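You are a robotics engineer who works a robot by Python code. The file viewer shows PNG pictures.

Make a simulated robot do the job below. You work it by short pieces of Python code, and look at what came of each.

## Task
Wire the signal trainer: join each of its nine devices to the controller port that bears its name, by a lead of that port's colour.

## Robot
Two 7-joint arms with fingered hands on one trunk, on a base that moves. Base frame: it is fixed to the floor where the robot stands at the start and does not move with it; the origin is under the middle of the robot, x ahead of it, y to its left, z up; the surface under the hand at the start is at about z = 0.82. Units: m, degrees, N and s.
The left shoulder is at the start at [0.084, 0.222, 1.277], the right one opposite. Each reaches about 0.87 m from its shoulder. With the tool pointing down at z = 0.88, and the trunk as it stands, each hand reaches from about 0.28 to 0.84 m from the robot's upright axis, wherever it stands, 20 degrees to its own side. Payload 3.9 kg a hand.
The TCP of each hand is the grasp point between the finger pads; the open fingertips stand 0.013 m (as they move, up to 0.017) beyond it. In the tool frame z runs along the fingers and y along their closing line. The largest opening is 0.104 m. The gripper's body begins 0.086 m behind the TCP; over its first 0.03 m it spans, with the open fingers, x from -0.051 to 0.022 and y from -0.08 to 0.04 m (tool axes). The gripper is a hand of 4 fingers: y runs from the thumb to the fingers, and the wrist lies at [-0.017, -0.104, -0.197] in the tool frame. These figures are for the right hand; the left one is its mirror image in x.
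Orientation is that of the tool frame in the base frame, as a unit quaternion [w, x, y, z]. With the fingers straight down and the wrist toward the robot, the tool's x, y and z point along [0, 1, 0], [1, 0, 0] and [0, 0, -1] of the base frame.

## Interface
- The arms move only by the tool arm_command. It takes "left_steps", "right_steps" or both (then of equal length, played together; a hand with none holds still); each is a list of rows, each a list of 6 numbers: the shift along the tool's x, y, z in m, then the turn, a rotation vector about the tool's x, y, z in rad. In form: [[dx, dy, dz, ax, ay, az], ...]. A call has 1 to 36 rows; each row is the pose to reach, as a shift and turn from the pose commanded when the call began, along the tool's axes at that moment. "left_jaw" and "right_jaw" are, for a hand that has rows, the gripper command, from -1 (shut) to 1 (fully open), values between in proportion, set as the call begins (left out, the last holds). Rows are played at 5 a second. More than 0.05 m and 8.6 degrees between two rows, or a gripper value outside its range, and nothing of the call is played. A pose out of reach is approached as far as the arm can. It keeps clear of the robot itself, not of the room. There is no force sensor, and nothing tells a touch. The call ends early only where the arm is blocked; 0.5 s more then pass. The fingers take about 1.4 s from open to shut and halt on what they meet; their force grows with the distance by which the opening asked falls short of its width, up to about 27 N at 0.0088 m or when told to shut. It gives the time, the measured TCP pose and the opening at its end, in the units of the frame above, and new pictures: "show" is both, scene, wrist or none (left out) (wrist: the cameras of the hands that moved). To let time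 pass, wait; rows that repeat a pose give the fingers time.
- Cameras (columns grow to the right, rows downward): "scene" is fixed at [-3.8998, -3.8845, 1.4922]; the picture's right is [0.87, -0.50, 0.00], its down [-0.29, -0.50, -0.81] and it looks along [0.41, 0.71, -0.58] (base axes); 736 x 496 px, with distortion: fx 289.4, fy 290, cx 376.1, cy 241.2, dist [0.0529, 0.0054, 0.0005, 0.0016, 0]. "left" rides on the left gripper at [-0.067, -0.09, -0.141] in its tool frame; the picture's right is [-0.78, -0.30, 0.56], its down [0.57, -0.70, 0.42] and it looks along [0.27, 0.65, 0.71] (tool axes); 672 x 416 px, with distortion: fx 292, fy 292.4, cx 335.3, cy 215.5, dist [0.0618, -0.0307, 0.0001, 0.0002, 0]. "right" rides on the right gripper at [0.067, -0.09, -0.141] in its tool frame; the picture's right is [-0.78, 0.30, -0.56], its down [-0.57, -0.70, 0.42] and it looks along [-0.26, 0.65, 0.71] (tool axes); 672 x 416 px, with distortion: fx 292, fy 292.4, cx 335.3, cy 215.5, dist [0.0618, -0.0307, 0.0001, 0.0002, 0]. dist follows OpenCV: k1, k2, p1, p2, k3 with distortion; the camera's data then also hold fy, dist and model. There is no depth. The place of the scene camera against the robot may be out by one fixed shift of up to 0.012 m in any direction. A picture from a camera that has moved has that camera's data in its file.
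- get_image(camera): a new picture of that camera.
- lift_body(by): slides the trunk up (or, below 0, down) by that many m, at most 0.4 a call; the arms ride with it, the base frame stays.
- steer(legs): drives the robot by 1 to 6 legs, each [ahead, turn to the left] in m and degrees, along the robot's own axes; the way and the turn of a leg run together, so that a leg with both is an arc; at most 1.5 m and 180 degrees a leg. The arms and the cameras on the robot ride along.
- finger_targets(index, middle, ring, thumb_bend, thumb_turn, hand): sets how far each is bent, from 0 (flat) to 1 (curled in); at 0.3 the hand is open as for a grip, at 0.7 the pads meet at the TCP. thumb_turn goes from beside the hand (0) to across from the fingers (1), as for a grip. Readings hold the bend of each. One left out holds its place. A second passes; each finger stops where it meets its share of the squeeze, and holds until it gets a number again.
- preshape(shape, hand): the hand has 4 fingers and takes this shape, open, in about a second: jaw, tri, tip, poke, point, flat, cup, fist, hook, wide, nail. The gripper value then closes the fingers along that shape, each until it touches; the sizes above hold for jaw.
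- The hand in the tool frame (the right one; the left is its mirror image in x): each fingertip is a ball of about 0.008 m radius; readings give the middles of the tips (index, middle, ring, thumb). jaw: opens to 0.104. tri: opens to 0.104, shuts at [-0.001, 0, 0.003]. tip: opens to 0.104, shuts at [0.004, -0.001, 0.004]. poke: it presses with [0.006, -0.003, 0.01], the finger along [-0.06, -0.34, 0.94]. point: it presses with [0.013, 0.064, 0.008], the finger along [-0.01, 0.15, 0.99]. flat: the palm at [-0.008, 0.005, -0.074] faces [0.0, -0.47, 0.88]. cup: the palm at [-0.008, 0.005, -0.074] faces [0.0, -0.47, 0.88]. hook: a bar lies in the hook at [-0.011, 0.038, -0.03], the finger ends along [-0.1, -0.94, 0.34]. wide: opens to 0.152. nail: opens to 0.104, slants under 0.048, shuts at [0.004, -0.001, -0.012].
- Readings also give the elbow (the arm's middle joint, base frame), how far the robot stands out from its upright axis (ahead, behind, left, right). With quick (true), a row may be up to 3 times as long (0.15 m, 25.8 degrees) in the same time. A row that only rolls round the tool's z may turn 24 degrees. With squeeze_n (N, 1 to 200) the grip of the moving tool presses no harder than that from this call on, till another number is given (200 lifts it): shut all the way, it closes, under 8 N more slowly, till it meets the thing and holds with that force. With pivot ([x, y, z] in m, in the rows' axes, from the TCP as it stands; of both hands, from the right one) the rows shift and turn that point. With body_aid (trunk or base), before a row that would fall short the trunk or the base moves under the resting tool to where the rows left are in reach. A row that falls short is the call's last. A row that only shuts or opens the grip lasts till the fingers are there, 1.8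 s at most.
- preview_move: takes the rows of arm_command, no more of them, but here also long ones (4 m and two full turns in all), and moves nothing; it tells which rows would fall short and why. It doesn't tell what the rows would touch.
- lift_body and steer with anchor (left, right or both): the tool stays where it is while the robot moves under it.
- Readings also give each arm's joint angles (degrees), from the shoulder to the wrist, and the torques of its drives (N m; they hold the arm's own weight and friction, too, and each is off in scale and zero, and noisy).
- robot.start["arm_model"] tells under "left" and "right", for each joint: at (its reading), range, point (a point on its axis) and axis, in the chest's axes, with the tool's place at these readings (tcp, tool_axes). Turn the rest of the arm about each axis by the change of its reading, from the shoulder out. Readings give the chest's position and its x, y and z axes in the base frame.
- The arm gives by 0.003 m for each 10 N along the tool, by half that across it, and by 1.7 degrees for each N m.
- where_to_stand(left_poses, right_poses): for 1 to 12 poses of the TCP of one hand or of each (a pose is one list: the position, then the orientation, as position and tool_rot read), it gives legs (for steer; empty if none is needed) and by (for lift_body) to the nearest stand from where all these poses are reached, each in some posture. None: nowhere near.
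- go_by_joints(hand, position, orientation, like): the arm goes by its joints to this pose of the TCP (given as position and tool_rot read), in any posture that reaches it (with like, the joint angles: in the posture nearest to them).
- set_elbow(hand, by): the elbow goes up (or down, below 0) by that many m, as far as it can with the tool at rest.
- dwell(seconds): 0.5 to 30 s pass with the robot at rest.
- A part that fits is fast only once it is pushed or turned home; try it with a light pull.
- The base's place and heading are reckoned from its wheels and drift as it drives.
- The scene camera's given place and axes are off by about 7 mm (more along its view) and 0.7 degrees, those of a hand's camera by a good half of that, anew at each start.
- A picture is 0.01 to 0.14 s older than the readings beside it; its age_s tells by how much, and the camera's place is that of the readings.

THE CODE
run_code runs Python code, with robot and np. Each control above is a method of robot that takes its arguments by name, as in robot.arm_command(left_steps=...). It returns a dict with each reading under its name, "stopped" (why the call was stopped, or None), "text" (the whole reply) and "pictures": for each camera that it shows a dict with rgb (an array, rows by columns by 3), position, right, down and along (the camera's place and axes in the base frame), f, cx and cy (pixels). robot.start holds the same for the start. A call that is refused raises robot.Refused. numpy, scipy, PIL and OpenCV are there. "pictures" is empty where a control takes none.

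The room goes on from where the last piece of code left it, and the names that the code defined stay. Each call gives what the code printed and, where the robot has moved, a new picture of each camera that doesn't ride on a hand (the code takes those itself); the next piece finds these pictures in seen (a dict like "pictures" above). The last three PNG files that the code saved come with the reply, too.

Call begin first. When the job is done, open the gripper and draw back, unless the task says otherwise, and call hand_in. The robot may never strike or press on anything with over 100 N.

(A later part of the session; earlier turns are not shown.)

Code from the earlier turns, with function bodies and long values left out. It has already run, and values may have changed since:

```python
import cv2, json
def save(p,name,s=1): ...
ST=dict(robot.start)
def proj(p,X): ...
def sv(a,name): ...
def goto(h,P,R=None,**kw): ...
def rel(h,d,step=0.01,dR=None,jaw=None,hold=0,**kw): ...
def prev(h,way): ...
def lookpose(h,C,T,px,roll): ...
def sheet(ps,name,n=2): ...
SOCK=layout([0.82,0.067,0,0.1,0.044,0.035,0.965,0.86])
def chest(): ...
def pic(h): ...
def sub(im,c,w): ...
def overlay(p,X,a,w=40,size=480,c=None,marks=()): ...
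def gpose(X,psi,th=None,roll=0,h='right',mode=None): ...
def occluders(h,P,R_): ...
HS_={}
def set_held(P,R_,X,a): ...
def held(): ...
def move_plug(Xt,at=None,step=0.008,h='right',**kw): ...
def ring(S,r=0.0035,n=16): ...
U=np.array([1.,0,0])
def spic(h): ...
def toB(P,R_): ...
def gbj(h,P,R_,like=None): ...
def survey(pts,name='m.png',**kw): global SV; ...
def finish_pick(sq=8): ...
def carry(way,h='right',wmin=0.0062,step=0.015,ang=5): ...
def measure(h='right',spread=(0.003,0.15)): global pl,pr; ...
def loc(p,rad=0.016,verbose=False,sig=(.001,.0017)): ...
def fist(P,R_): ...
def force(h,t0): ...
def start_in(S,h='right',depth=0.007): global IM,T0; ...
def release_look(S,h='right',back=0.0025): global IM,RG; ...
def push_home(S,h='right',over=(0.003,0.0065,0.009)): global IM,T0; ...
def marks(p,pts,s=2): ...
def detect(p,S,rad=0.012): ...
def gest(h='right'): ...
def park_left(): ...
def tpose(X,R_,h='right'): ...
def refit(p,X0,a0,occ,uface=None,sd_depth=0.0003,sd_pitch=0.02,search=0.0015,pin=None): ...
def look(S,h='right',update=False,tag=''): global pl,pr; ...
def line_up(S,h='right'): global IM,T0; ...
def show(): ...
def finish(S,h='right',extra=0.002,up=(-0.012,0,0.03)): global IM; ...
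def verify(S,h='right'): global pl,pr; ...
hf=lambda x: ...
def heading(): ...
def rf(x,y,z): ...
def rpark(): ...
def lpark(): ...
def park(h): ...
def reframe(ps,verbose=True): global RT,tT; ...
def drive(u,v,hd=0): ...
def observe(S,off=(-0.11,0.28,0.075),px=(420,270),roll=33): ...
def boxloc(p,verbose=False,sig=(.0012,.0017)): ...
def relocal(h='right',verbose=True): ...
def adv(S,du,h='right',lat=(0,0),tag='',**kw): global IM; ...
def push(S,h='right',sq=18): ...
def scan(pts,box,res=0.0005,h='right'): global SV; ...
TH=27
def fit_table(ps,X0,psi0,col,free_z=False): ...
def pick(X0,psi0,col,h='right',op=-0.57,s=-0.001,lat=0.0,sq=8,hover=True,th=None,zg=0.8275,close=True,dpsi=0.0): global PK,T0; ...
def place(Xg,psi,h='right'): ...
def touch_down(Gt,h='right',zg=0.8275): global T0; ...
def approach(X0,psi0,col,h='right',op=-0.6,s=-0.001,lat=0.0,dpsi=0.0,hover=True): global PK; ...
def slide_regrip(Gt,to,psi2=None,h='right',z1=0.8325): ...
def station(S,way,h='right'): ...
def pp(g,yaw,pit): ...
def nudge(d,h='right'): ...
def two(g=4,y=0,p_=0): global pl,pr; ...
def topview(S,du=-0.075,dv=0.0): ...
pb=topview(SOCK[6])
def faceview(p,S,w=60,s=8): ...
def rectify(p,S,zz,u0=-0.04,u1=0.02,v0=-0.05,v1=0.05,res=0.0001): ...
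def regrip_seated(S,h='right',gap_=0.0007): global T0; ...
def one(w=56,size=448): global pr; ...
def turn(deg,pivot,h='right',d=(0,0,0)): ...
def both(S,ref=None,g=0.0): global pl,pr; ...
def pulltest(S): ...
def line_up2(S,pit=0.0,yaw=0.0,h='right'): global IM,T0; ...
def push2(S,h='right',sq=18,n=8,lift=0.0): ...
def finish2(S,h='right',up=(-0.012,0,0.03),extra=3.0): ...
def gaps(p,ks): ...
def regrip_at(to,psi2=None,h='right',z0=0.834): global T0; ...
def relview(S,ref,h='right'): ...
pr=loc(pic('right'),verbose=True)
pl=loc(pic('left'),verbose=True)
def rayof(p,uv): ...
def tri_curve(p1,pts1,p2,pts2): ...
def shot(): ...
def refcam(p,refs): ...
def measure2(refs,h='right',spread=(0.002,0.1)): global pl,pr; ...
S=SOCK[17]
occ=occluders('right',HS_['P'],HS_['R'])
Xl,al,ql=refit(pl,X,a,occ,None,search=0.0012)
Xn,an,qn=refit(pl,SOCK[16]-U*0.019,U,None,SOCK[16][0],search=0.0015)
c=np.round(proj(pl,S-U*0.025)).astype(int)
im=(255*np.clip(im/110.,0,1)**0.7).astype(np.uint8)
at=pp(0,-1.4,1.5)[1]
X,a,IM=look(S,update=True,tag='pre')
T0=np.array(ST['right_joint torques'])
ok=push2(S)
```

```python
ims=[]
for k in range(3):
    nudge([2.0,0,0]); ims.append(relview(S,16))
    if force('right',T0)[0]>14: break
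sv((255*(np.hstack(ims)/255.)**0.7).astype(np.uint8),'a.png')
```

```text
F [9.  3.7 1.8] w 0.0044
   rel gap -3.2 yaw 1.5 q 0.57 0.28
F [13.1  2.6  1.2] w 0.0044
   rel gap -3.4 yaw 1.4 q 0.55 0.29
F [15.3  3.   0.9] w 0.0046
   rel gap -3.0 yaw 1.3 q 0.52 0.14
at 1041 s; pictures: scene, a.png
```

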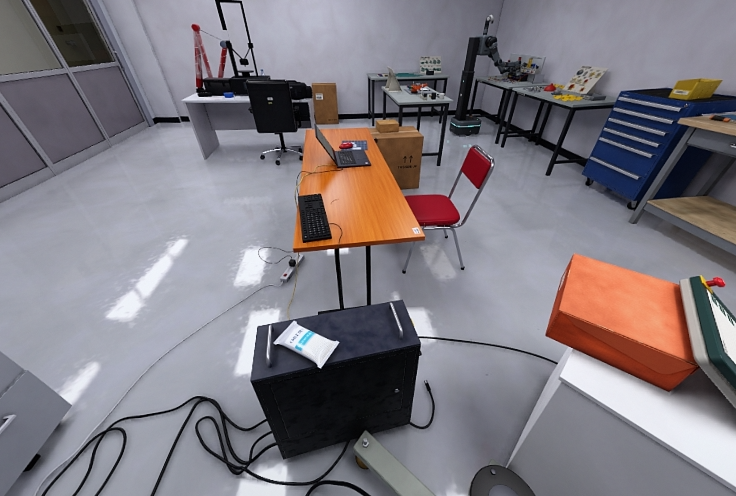

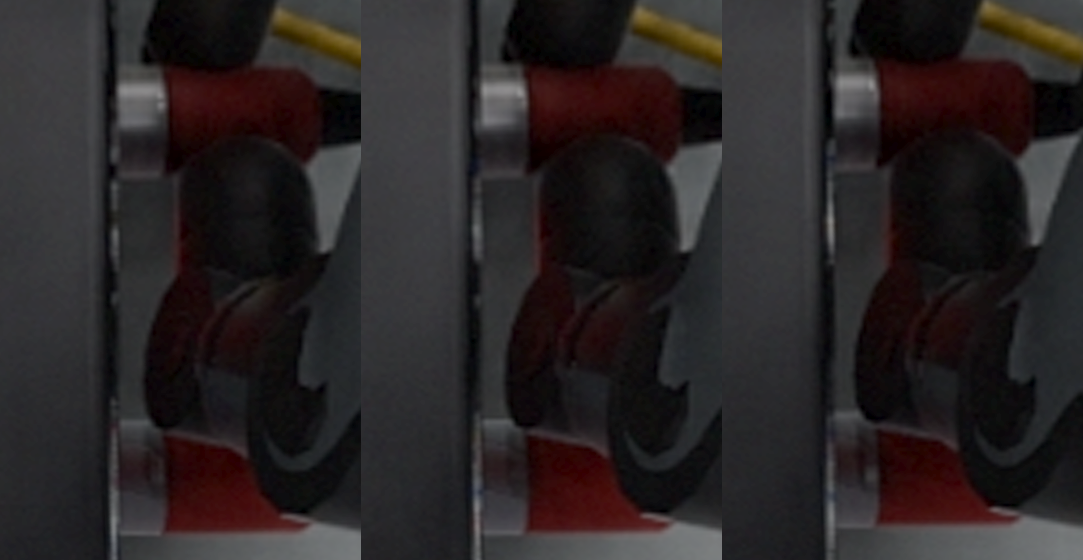

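```python
finish(S,extra=0.0)
rel('right',[-0.01,0.04,0.01],step=0.02)
p=loc(pic('right'),verbose=True); gaps(p,[14,15,16,17,6]); save(p,'a.png',2)
rel('right',[-0.05,0.0,0.03],step=0.03); park('left')
goto('right',*gpose([0.66,0.0,0.97],60,15,5),step=0.04,ang=8)
scan([([0.62,0.05,0.96],120),([0.56,0.05,0.93],150),([0.56,-0.12,0.93],150)],(0.38,0.85,-0.25,0.55))
```

```text
final F [14.6  3.3  1.5]
unloaded F [3.1 2.5 1.2]
right loc NONE
left loc NONE
VERIFY gap -0.5 mm, lateral [1.4 0. ] q 0.91
right loc NONE
Traceback (most recent call last):
  File "code139", line 5, in gaps
    X,a,q=refit(p,SOCK[k]-U*0.0185,U,None,SOCK[k][0],search=0.002)
          ~~~~~^^^^^^^^^^^^^^^^^^^^^^^^^^^^^^^^^^^^^^^^^^^^^^^^^^^
  File "code56", line 11, in refit
    xs=rng.multivariate_normal(mu,cov,600); ed=edge(p,proj(p,mv(W,X,a,xs)),n[None]); sc=(ed/(ed+12)).sum(1)
                                               ~~~~^^^^^^^^^^^^^^^^^^^^^^^^^^^^^^^^
  File "code27", line 39, in edge
    gx,gy=grads(p); return np.linalg.norm(samp(gx,uv)*n[...,0:1]+samp(gy,uv)*n[...,1:2],axis=-1)
                                          ~~~~^^^^^^^
  File "code27", line 37, in samp
    return cv2.remap(im,U[...,0].copy(),U[...,1].copy(),cv2.INTER_CUBIC).reshape(m,-1)[:n].reshape(sh+(-1,))
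           ~~~~~~~~~^^^^^^^^^^^^^^^^^^^^^^^^^^^^^^^^^^^^^^^^^^^^^^^^^^^^
cv2.error: OpenCV(4.12.0) /io/opencv/modules/imgproc/src/imgwarp.cpp:1703: error: (-215:Assertion failed) !_map1.empty() in function 'remap'
at 1047 s; pictures: scene, b.png
```

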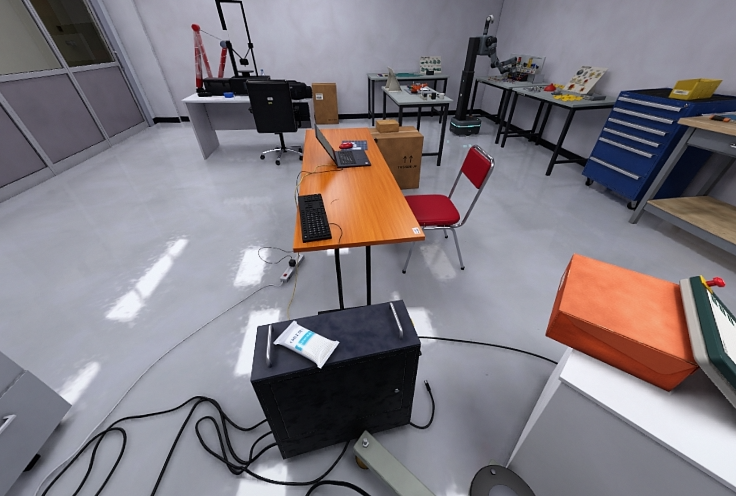

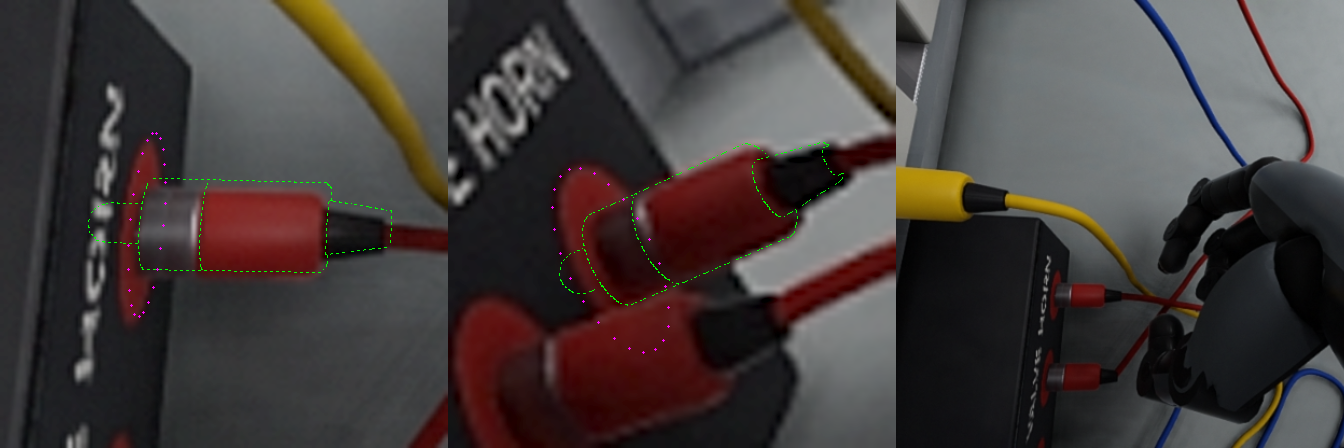

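```python
def gaps(p,ks):
    for k in ks:
        uv=proj(p,np.array([SOCK[k],SOCK[k]-U*0.035]))
        if (uv[:,0]<12).any() or (uv[:,0]>660).any() or (uv[:,1]<15).any() or (uv[:,1]>400).any(): continue
        X,a,q=refit(p,SOCK[k]-U*0.0185,U,None,SOCK[k][0],search=0.002)
        print(k,'gap %.1f'%((SOCK[k][0]-(X+a*0.0185)[0])*1000),'front lat',((X+a*0.0185-SOCK[k])[1:]*1000).round(1),'yaw %.1f'%np.degrees(np.arctan2(a[1],a[0])),'q %.2f'%q)
p=loc(pic('right'),verbose=True); gaps(p,[14,15,16,17,6]); save(p,'a.png',2)
rel('right',[-0.05,0.0,0.03],step=0.03); park('left')
goto('right',*gpose([0.66,0.0,0.97],60,15,5),step=0.04,ang=8)
scan([([0.62,0.05,0.96],120),([0.56,0.05,0.93],150),([0.56,-0.12,0.93],150)],(0.38,0.85,-0.25,0.55))
```

```text
right loc NONE
15 gap 0.4 front lat [1.9 0.3] yaw -1.3 q 0.88
16 gap -0.2 front lat [1.9 0. ] yaw 0.3 q 0.92
17 gap -0.5 front lat [ 1.7 -0.3] yaw 0.6 q 0.96
6 gap -0.6 front lat [ 1.4 -0.6] yaw -1.1 q 0.89
at 1059 s; pictures: scene, a.png, m.png
```

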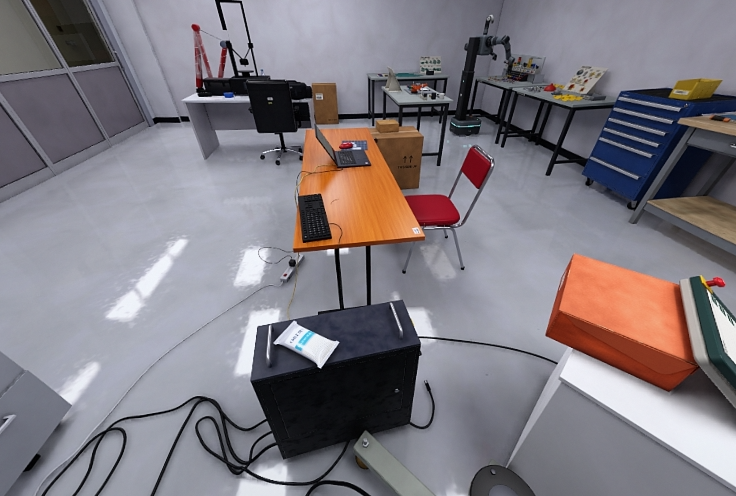

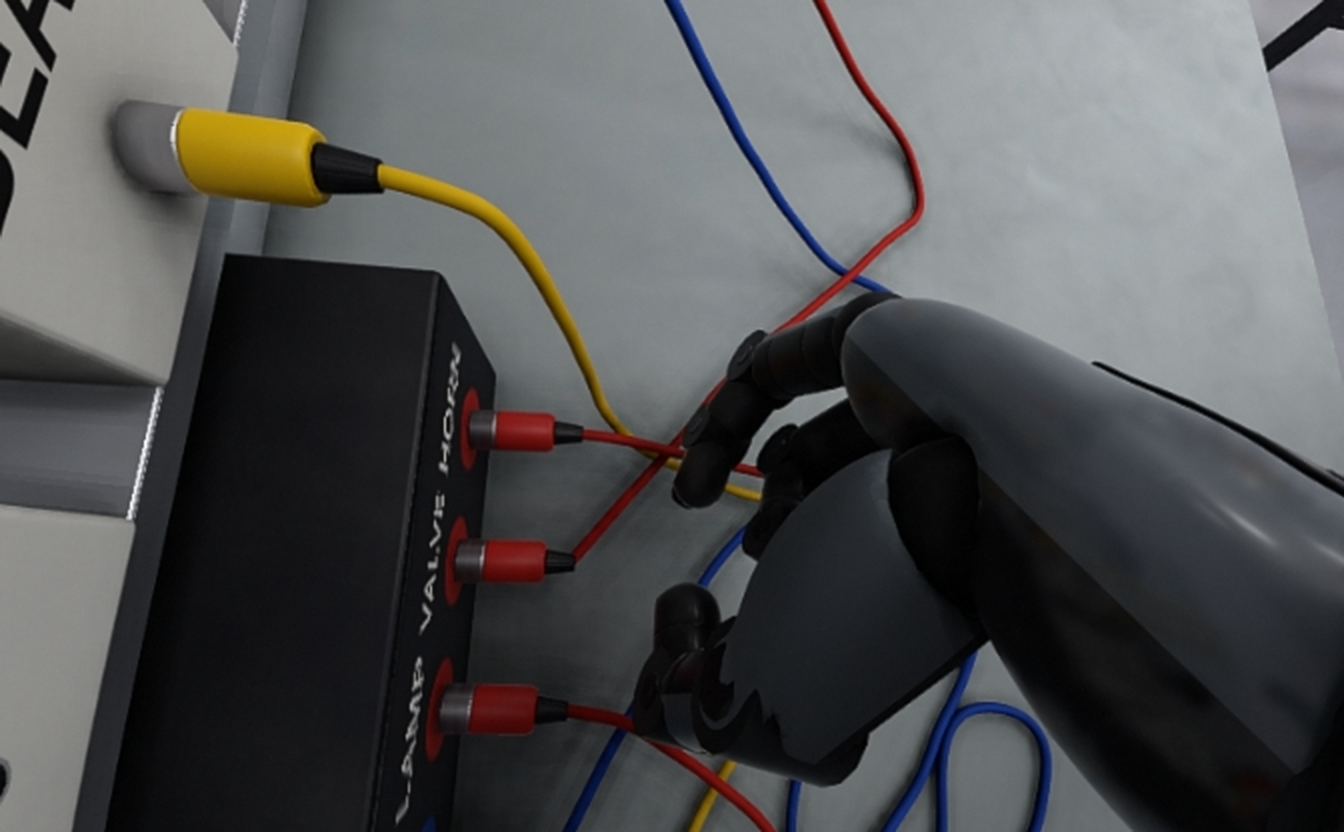

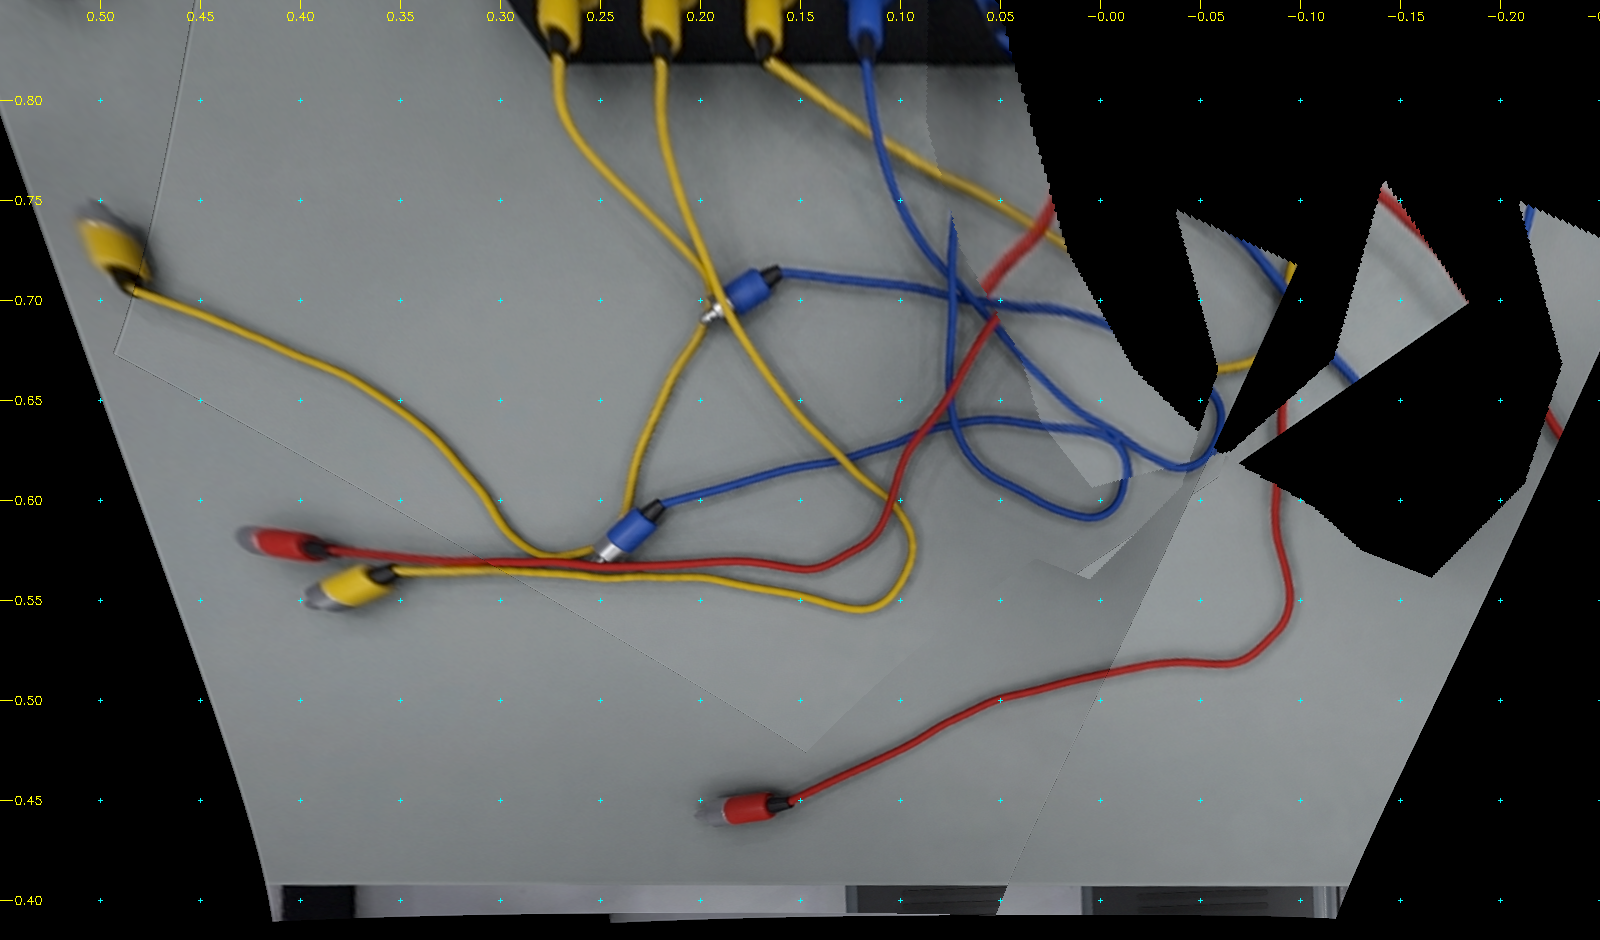

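```python
print(prev('right',[gpose([0.453,0.138,0.872],100,TH,0),gpose([0.446,0.177,0.828],100,TH,0),gpose([0.50,0.14,0.87],95,TH,0)]))
goto('right',*gpose([0.52,0.05,0.90],110,TH,0),step=0.04,ang=8)
pick((0.446,0.177),100,'r',op=-0.57)
```

```text
every row is in reach
right fingertips at the last pose, as now bent (base frame): [[0.529, -0.059, 0.866], [0.496, -0.078, 0.89], [0.482, -0.093, 0.889], [0.491, -0.047, 0.867]]
 2nd fit [ 0.4 -0.2  0. ]
plug at [0.445  0.1726 0.8268] psi 98.4
  z 0.8275 read 0.8292 F [ 1.9  1.3 -8.9]
down [-35.  20. -50. 113. -30. -38.  72.]
width 0.0123 0.0066 [0.0086, 0.0081, -0.0109] [0.0001, -0.0161, -0.013]
at 1066 s; pictures: scene, a.png
```

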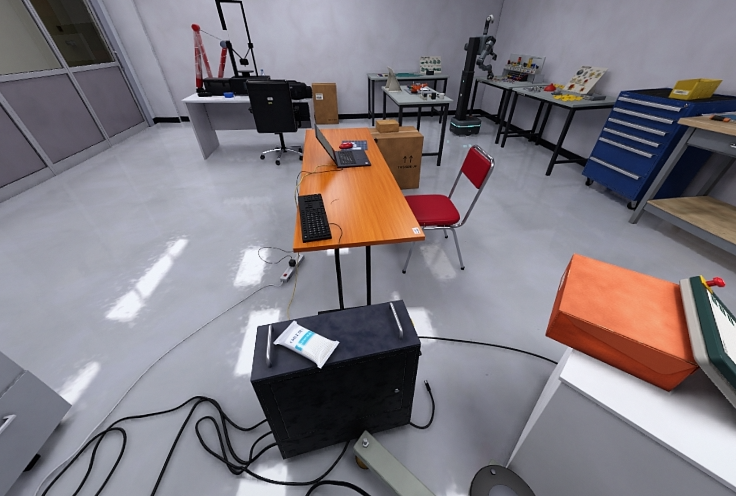

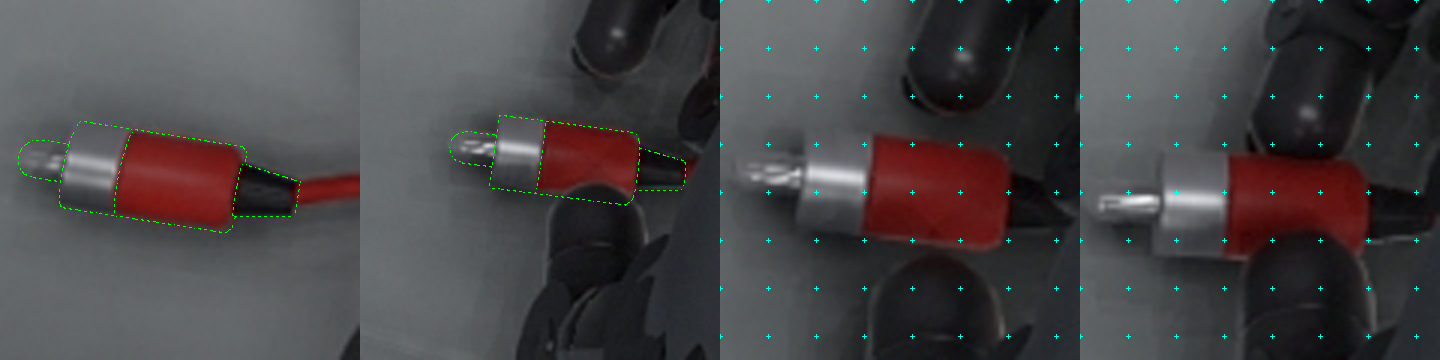

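```python
S=SOCK[5]; v=S[1]
station(S,[([0.51,0.14,0.875],92,0),([0.62,0.04,0.94],60,8),([0.70,-0.02,0.965],20,18),([0.75,v,0.969],-4,20),([0.775,v,0.969],-4,20)])
```

```text
[0.51, 0.14, 0.875] 0.0062 [-30  21 -45 121 -21 -49  70]
[0.62, 0.04, 0.94] 0.0062 [-17  12 -29 124 -14 -77  83]
[0.7, -0.02, 0.965] 0.0062 [  2  12 -22 113  -8 -98 120]
[0.75, np.float64(-0.033), 0.969] 0.0062 [  15   11  -20   99   -5 -105  142]
[0.775, np.float64(-0.033), 0.969] 0.0062 [  18   11  -19   94   -4 -103  142]
obs [0.7794 0.1018 1.0205] zmin 1.002 umax 0.825 gap 0.075
left [ 34.  19. -29.  74. 117. -48. -80.]
right loc [5] [ 0.7 -1.3  0.5  0.4  0.4  0.1] res 0.01
left loc [4, 5] [ 0.1 -1.4  1.9 -0.1  0.9  0.7] res 0.14
 plug [ 0.776  -0.0328  0.9664] yaw 0.3 pitch 5.6 tip [ 0.8004 -0.0326  0.9688] [(166, 195), (78, 100)] rms 0.51 sd [0.0498 0.0425 0.1042 0.1527 0.4562]
  in grip (along,side,down) mm [ 1.7759 -2.1871  4.9296] angles [-5.9234 -3.7434]
at 1079 s; pictures: scene, a.png
```

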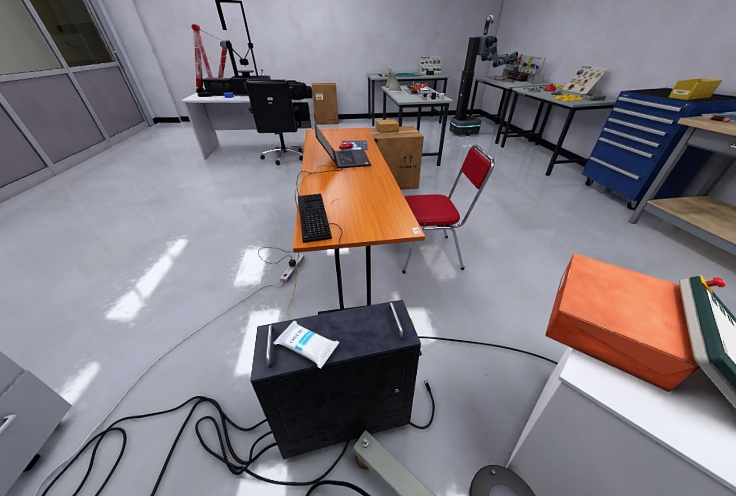

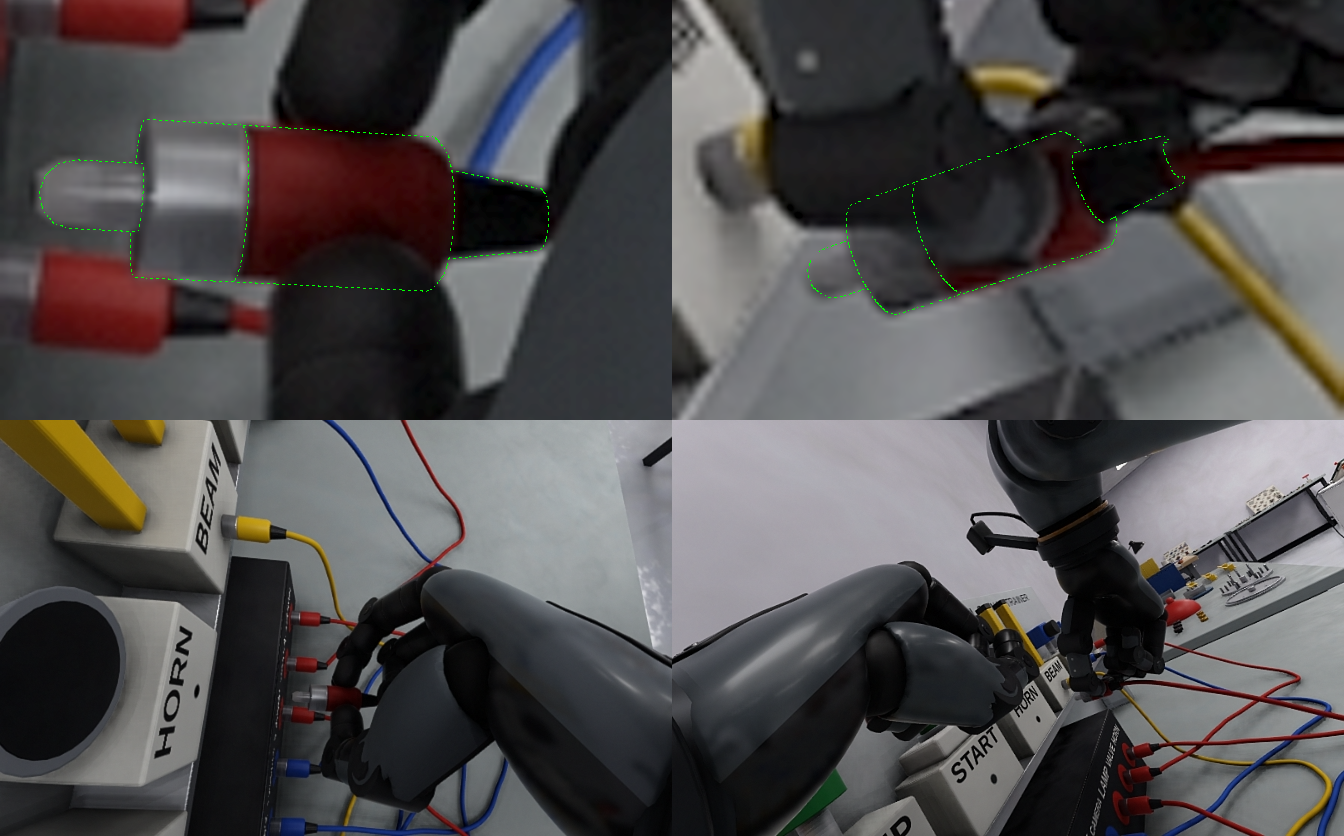

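```python
line_up2(S,2.5,-1.5)
ok=push2(S,lift=0.0006); print(ok); save(pr,'b.png',2)
```

```text
pre lm [] slip [-0. -0.  0.] yaw -1.9 pitch 2.5 tipc-sock [-6.2  1.7  1.8] gap 12.2 w 0.0062 q 0.97
pre lm [] slip [-0.  0.  0.] yaw -2.9 pitch 2.8 tipc-sock [-5.6  0.3 -2.1] gap 11.6 w 0.0062 q 0.94
pre lm [] slip [ 0. -0. -0.] yaw -1.3 pitch 2.4 tipc-sock [-8.  -0.3 -1. ] gap 14.0 w 0.0062 q 0.96
 cmd 3.0 F [-0.   0.4  0.3] lm [] slip [ 0.  0. -0.] yaw -1.0 pitch 2.5 tipc-sock [-2.4 -0.9  0. ] gap 8.4 w 0.0062 q 0.96
 cmd 6.0 F [1.9 0.3 0.5] lm [] slip [-0.5  0.1  0.1] yaw 1.8 pitch 2.4 tipc-sock [-1.6 -0.6 -0.5] gap 7.6 w 0.0061 q 0.97
 cmd 7.0 F [2.6 0.9 0.7] lm [] slip [-0.3 -0.1  0. ] yaw 2.2 pitch 2.4 tipc-sock [-1.3 -0.5 -0. ] gap 7.3 w 0.0055 q 0.97
F [1.5 1.8 1.5] w 0.0041 None
 cmd 9.4 F [4.7 2.  2.7] lm [] slip [-0.3 -0.2  0.1] yaw 0.4 pitch 2.4 tipc-sock [-0.1 -0.5  0.3] gap 6.1 w 0.0037 q 0.98
      gap by reading 5.6
 cmd 11.8 F [8.2 2.7 2.4] lm [] slip [-0.6 -0.1  0.1] yaw 0.2 pitch 2.4 tipc-sock [ 1.4 -0.5  0.7] gap 4.6 w 0.0037 q 0.98
      gap by reading 4.1
 cmd 14.2 F [9.8 3.  2.6] lm [] slip [-0.3 -0.   0. ] yaw 0.2 pitch 2.3 tipc-sock [ 2.1 -0.5  1. ] gap 3.9 w 0.0037 q 0.96
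      gap by reading 3.6
 cmd 16.6 F [11.1  3.7  3.4] lm [] slip [-0.3 -0.2  0.1] yaw 0.1 pitch 2.2 tipc-sock [ 2.9 -0.5  1.3] gap 3.1 w 0.0037 q 0.91
      gap by reading 1.7
 cmd 19.0 F [9.1 3.5 3.1] lm [] slip [ 0.2  0.  -0. ] yaw 0.2 pitch 2.2 tipc-sock [ 6.2 -0.5  1.2] gap -0.2 w 0.0037 q 0.94
      gap by reading -0.7
True
at 1091 s; pictures: scene, a.png, b.png
```

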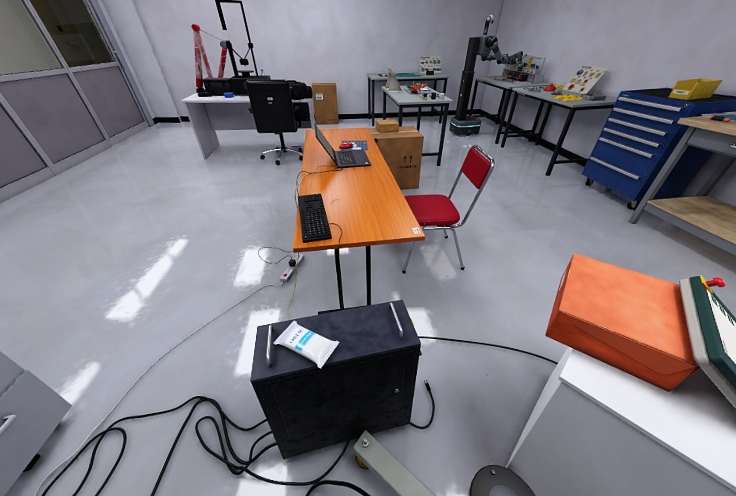

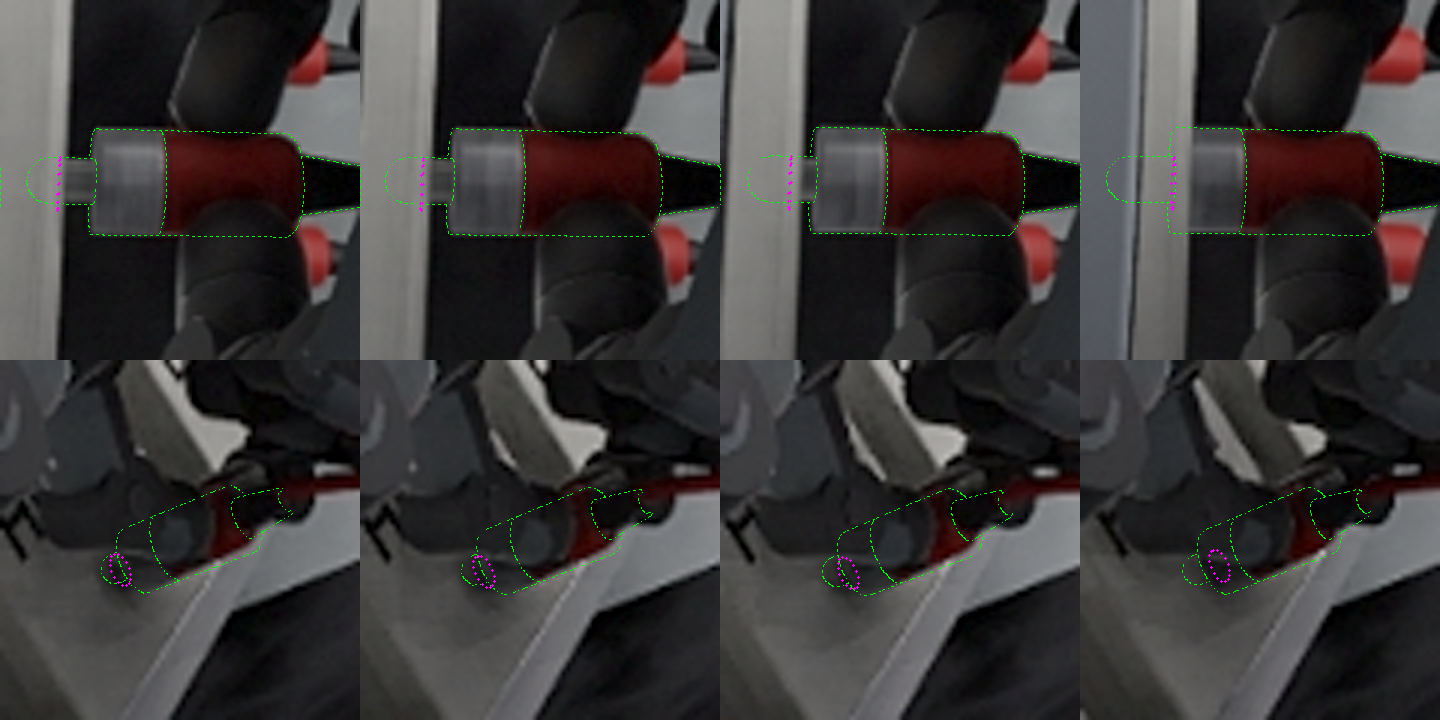

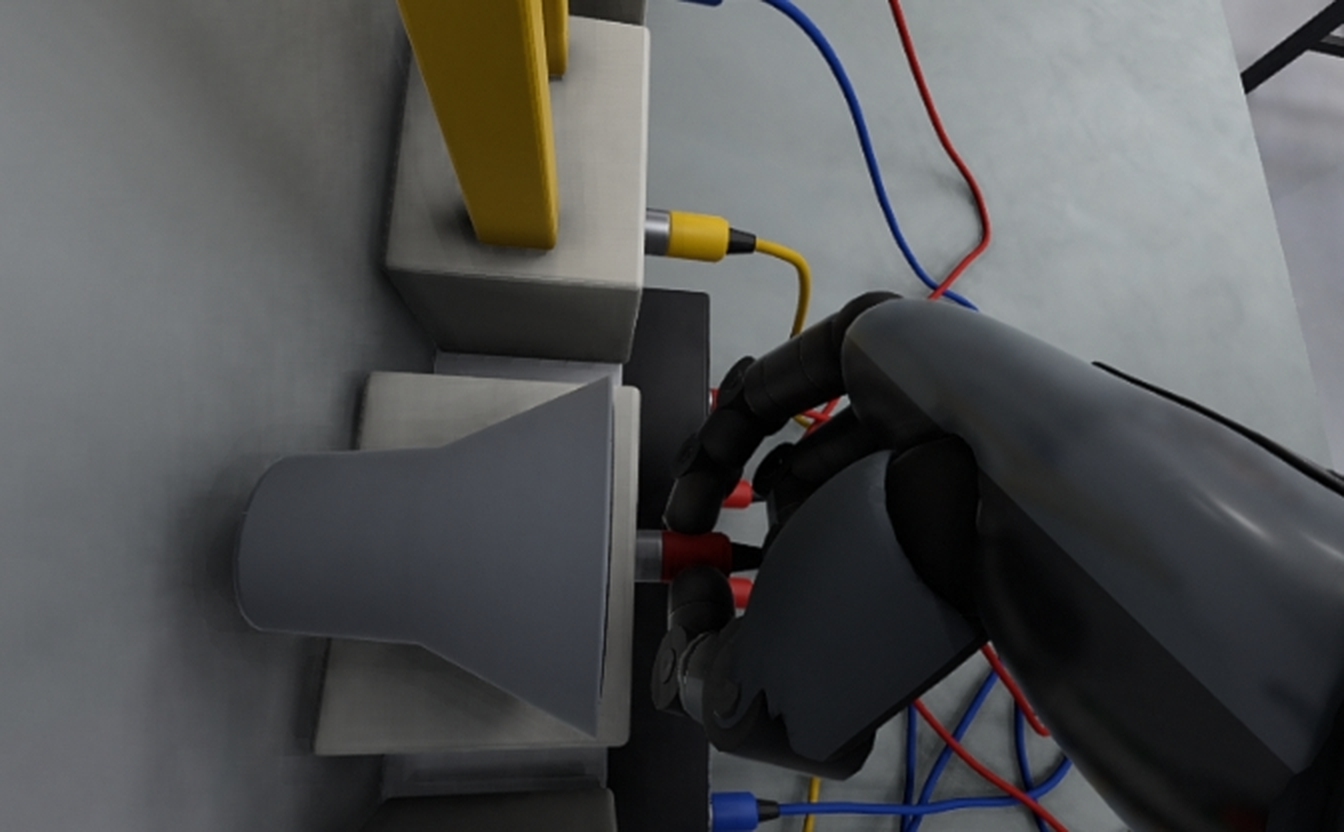

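```python
finish(S,extra=0.0025,up=(-0.02,0,0.02))
gaps(pr,[5,6,7])
def facecmp(k):
    pa=topview(SOCK[k]); X,a,q=refit(pa,SOCK[k]-U*0.0185,U,None,SOCK[k][0]+0.003,search=0.002); d=X+a*0.0185-SOCK[k]; print('lm',pa['n'],(d*1000).round(1),'yaw %.1f'%np.degrees(np.arctan2(a[1],a[0])),q)
    pa=dict(pa); pa['position']=pa['position']-d*[1,1,0]+[-0.0007,0,0]
    sv(np.hstack([rectify(pa,SOCK[k],0.965),rectify(pb,SOCK[6],0.965)])[150:850],'a.png')
facecmp(5)
```

```text
final F [13.4  2.7  4.3]
unloaded F [2.  2.8 2.3]
right loc NONE
left loc [4] [-1.4 -1.2  0.3  0.7 -0.6  0.3] res 0.02
VERIFY gap -0.9 mm, lateral [0.1 0.1] q 0.99
5 gap -0.9 front lat [0.3 0.1] yaw 0.5 q 0.99
6 gap -0.2 front lat [-0.   0.1] yaw -0.9 q 0.96
lm 0 [0.5 1.3 0. ] yaw 0.7 0.9835164835164835
at 1097 s; pictures: scene, b.png, a.png
```

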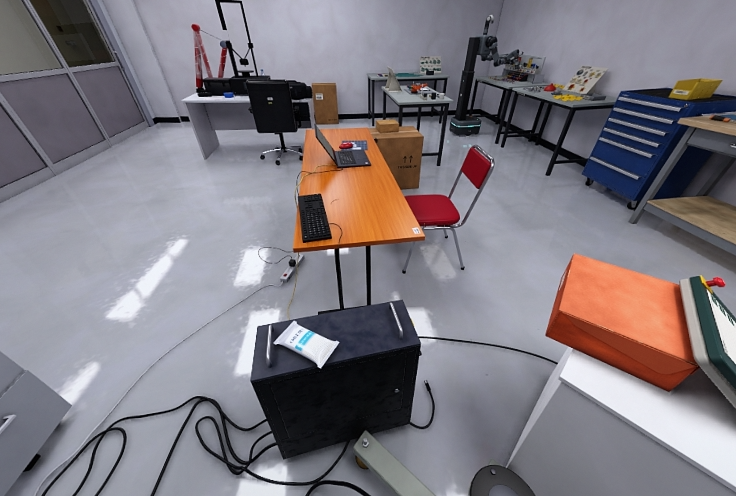

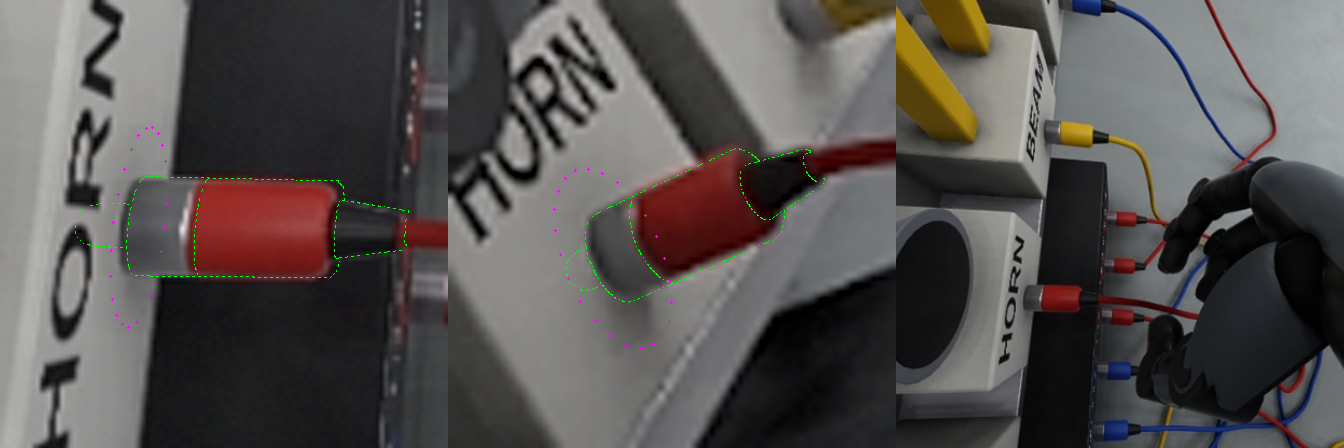

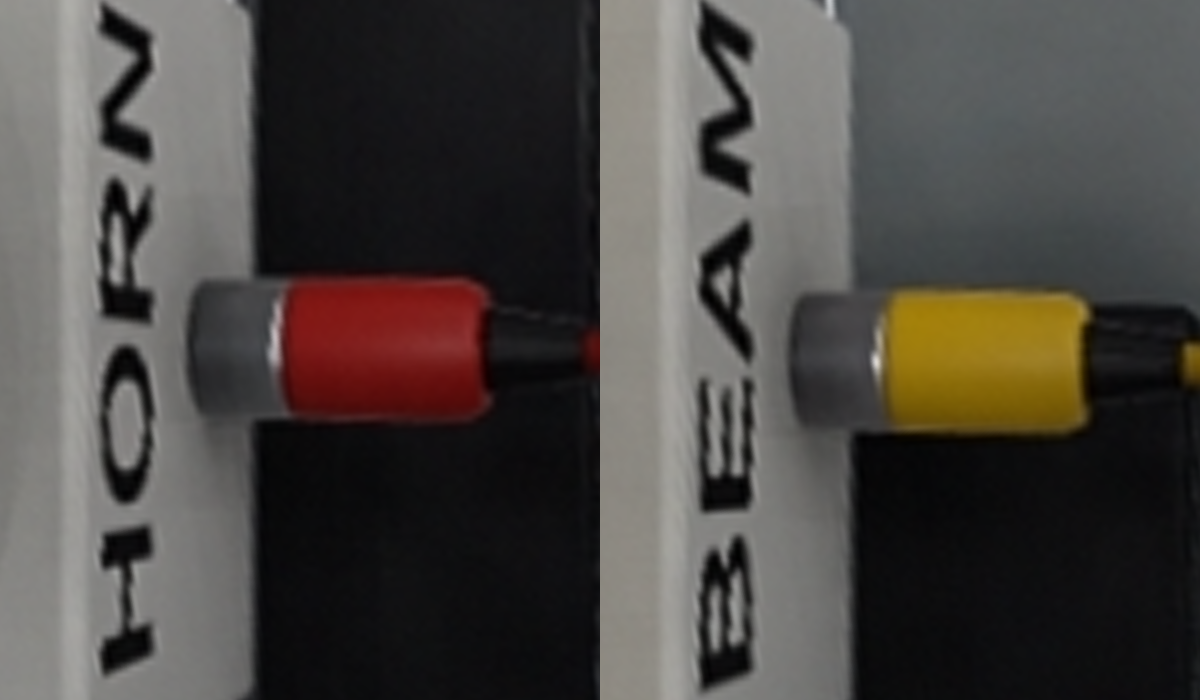

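```python
rel('right',[-0.06,0,0.02],step=0.03); park('left'); park('right')
print([ (j['range']) for j in robot.start['arm_model']['right']['joints']] if 'joints' in robot.start['arm_model']['right'] else robot.start['arm_model']['right'])
c,Rc=chest(); print(c,heading())
for roll in (-90,-60,-30,0,30,60,90,120,150,180,-120,-150):
    P,R_=lookpose('left',[0.27,0.66,1.0],[0.33,0.3,0.2],(520,230),roll)
    print(roll,P.round(2),prev('left',[(P,R_)])[:150].replace('\n',' | '))
```

```text
{'at': [25.94, 48.44, 8.73, 135.6, 52.4, -115.02, 36.11], 'range': [[-66.0, 170.0], [-23.0, 147.0], [-147.0, 147.0], [2.0, 144.0], [-164.0, 164.0], [-115.0, 115.0], [-172.0, 172.0]], 'point': [[0.0698, -0.1535, 0.0001], [0.0788, -0.2224, 0.0021], [0.1112, -0.2851, -0.0483], [0.2124, -0.4307, -0.1505], [0.2744, -0.387, -0.0666], [0.3799, -0.313, 0.1356], [0.413, -0.313, 0.0916]], 'axis': [[-0.0001, -0.9553, 0.2956], [-0.8992, -0.1293, -0.418], [0.374, -0.7229, -0.581], [-0.3609, -0.6905, 0.6268], [0.3304, 0.5339, 0.7783], [0.4707, -0.808, 0.3544], [0.6015, 0.0001, -0.7989]], 'slides': [False, False, False, False, False, False, False], 'tcp': [0.4843, -0.2962, -0.061], 'tool_axes': [[0.0001, 1.0, 0.0002], [1.0, -0.0001, -0.0004], [-0.0004, 0.0002, -1.0]]}
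[0.1747 0.1701 1.3321] 2.084804805367015
-90 [0.24 0.68 0.82] every row is in reach | left fingertips at the last pose, as now bent (base frame): [[0.492, 0.556, 0.874], [0.483, 0.573, 0.872], [0.476, 0.591, 0.875]
-60 [0.29 0.69 0.82] every row is in reach | left fingertips at the last pose, as now bent (base frame): [[0.535, 0.538, 0.877], [0.536, 0.557, 0.874], [0.537, 0.577, 0.875]
-30 [0.34 0.67 0.83] every row is in reach | left fingertips at the last pose, as now bent (base frame): [[0.564, 0.504, 0.89], [0.574, 0.52, 0.887], [0.584, 0.537, 0.888], 
0 [0.37 0.64 0.85] every row is in reach | left fingertips at the last pose, as now bent (base frame): [[0.57, 0.461, 0.908], [0.587, 0.471, 0.908], [0.603, 0.482, 0.911],
30 [0.38 0.59 0.87] every row is in reach | left fingertips at the last pose, as now bent (base frame): [[0.553, 0.422, 0.928], [0.572, 0.424, 0.93], [0.59, 0.426, 0.937], 
60 [0.36 0.55 0.89] every row is in reach | left fingertips at the last pose, as now bent (base frame): [[0.516, 0.397, 0.942], [0.533, 0.39, 0.949], [0.549, 0.385, 0.96], 
90 [0.32 0.52 0.9 ] every row is in reach | left fingertips at the last pose, as now bent (base frame): [[0.47, 0.393, 0.949], [0.48, 0.38, 0.959], [0.489, 0.369, 0.973], [
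120 [0.27 0.51 0.9 ] left hand would fall short: row 6 (row 6: joint 1, 7 at its end (1 is at the shoulder); short by 0.017 m and 7.0 degrees; another posture of the arm r
150 [0.22 0.52 0.89] left hand would fall short: row 4, 5 (row 4: joint 4, 6 at its end (1 is at the shoulder); short by 0.028 m and 11.0 degrees; another posture of the a
180 [0.19 0.56 0.88] every row is in reach | left fingertips at the last pose, as now bent (base frame): [[0.392, 0.488, 0.914], [0.376, 0.482, 0.924], [0.361, 0.478, 0.936]
-120 [0.2  0.65 0.84] every row is in reach | left fingertips at the last pose, as now bent (base frame): [[0.446, 0.552, 0.88], [0.431, 0.563, 0.882], [0.416, 0.576, 0.888],
-150 [0.18 0.6  0.85] every row is in reach | left fingertips at the last pose, as now bent (base frame): [[0.409, 0.527, 0.895], [0.391, 0.53, 0.901], [0.374, 0.534, 0.91],
at 1106 s; pictures: scene
```

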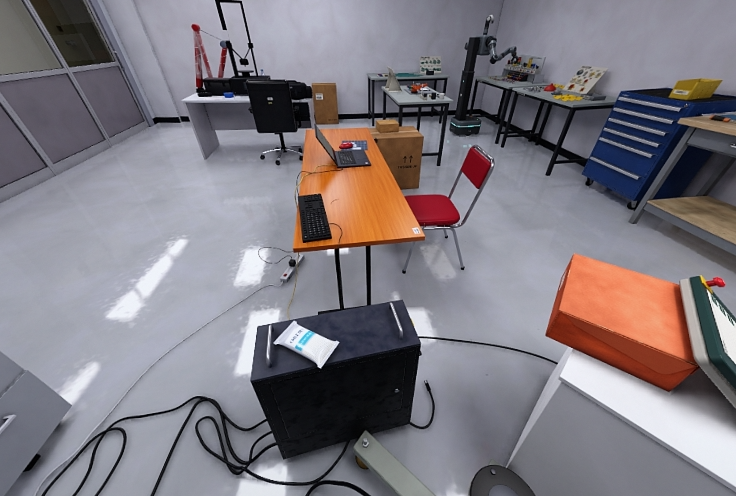

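```python
P,R_=lookpose('left',[0.27,0.66,1.17],[0.33,0.3,0.2],(520,230),-30); print(P, prev('left',[(P,R_)])[:60])
goto('left',P,R_,step=0.04,ang=8); pbase=pic('left'); save(pbase,'a.png',2); park('left')
```

```text
[0.3342 0.6857 1.0039] every row is in reach
left fingertips at the last pose, as n
at 1112 s; pictures: scene, a.png
```

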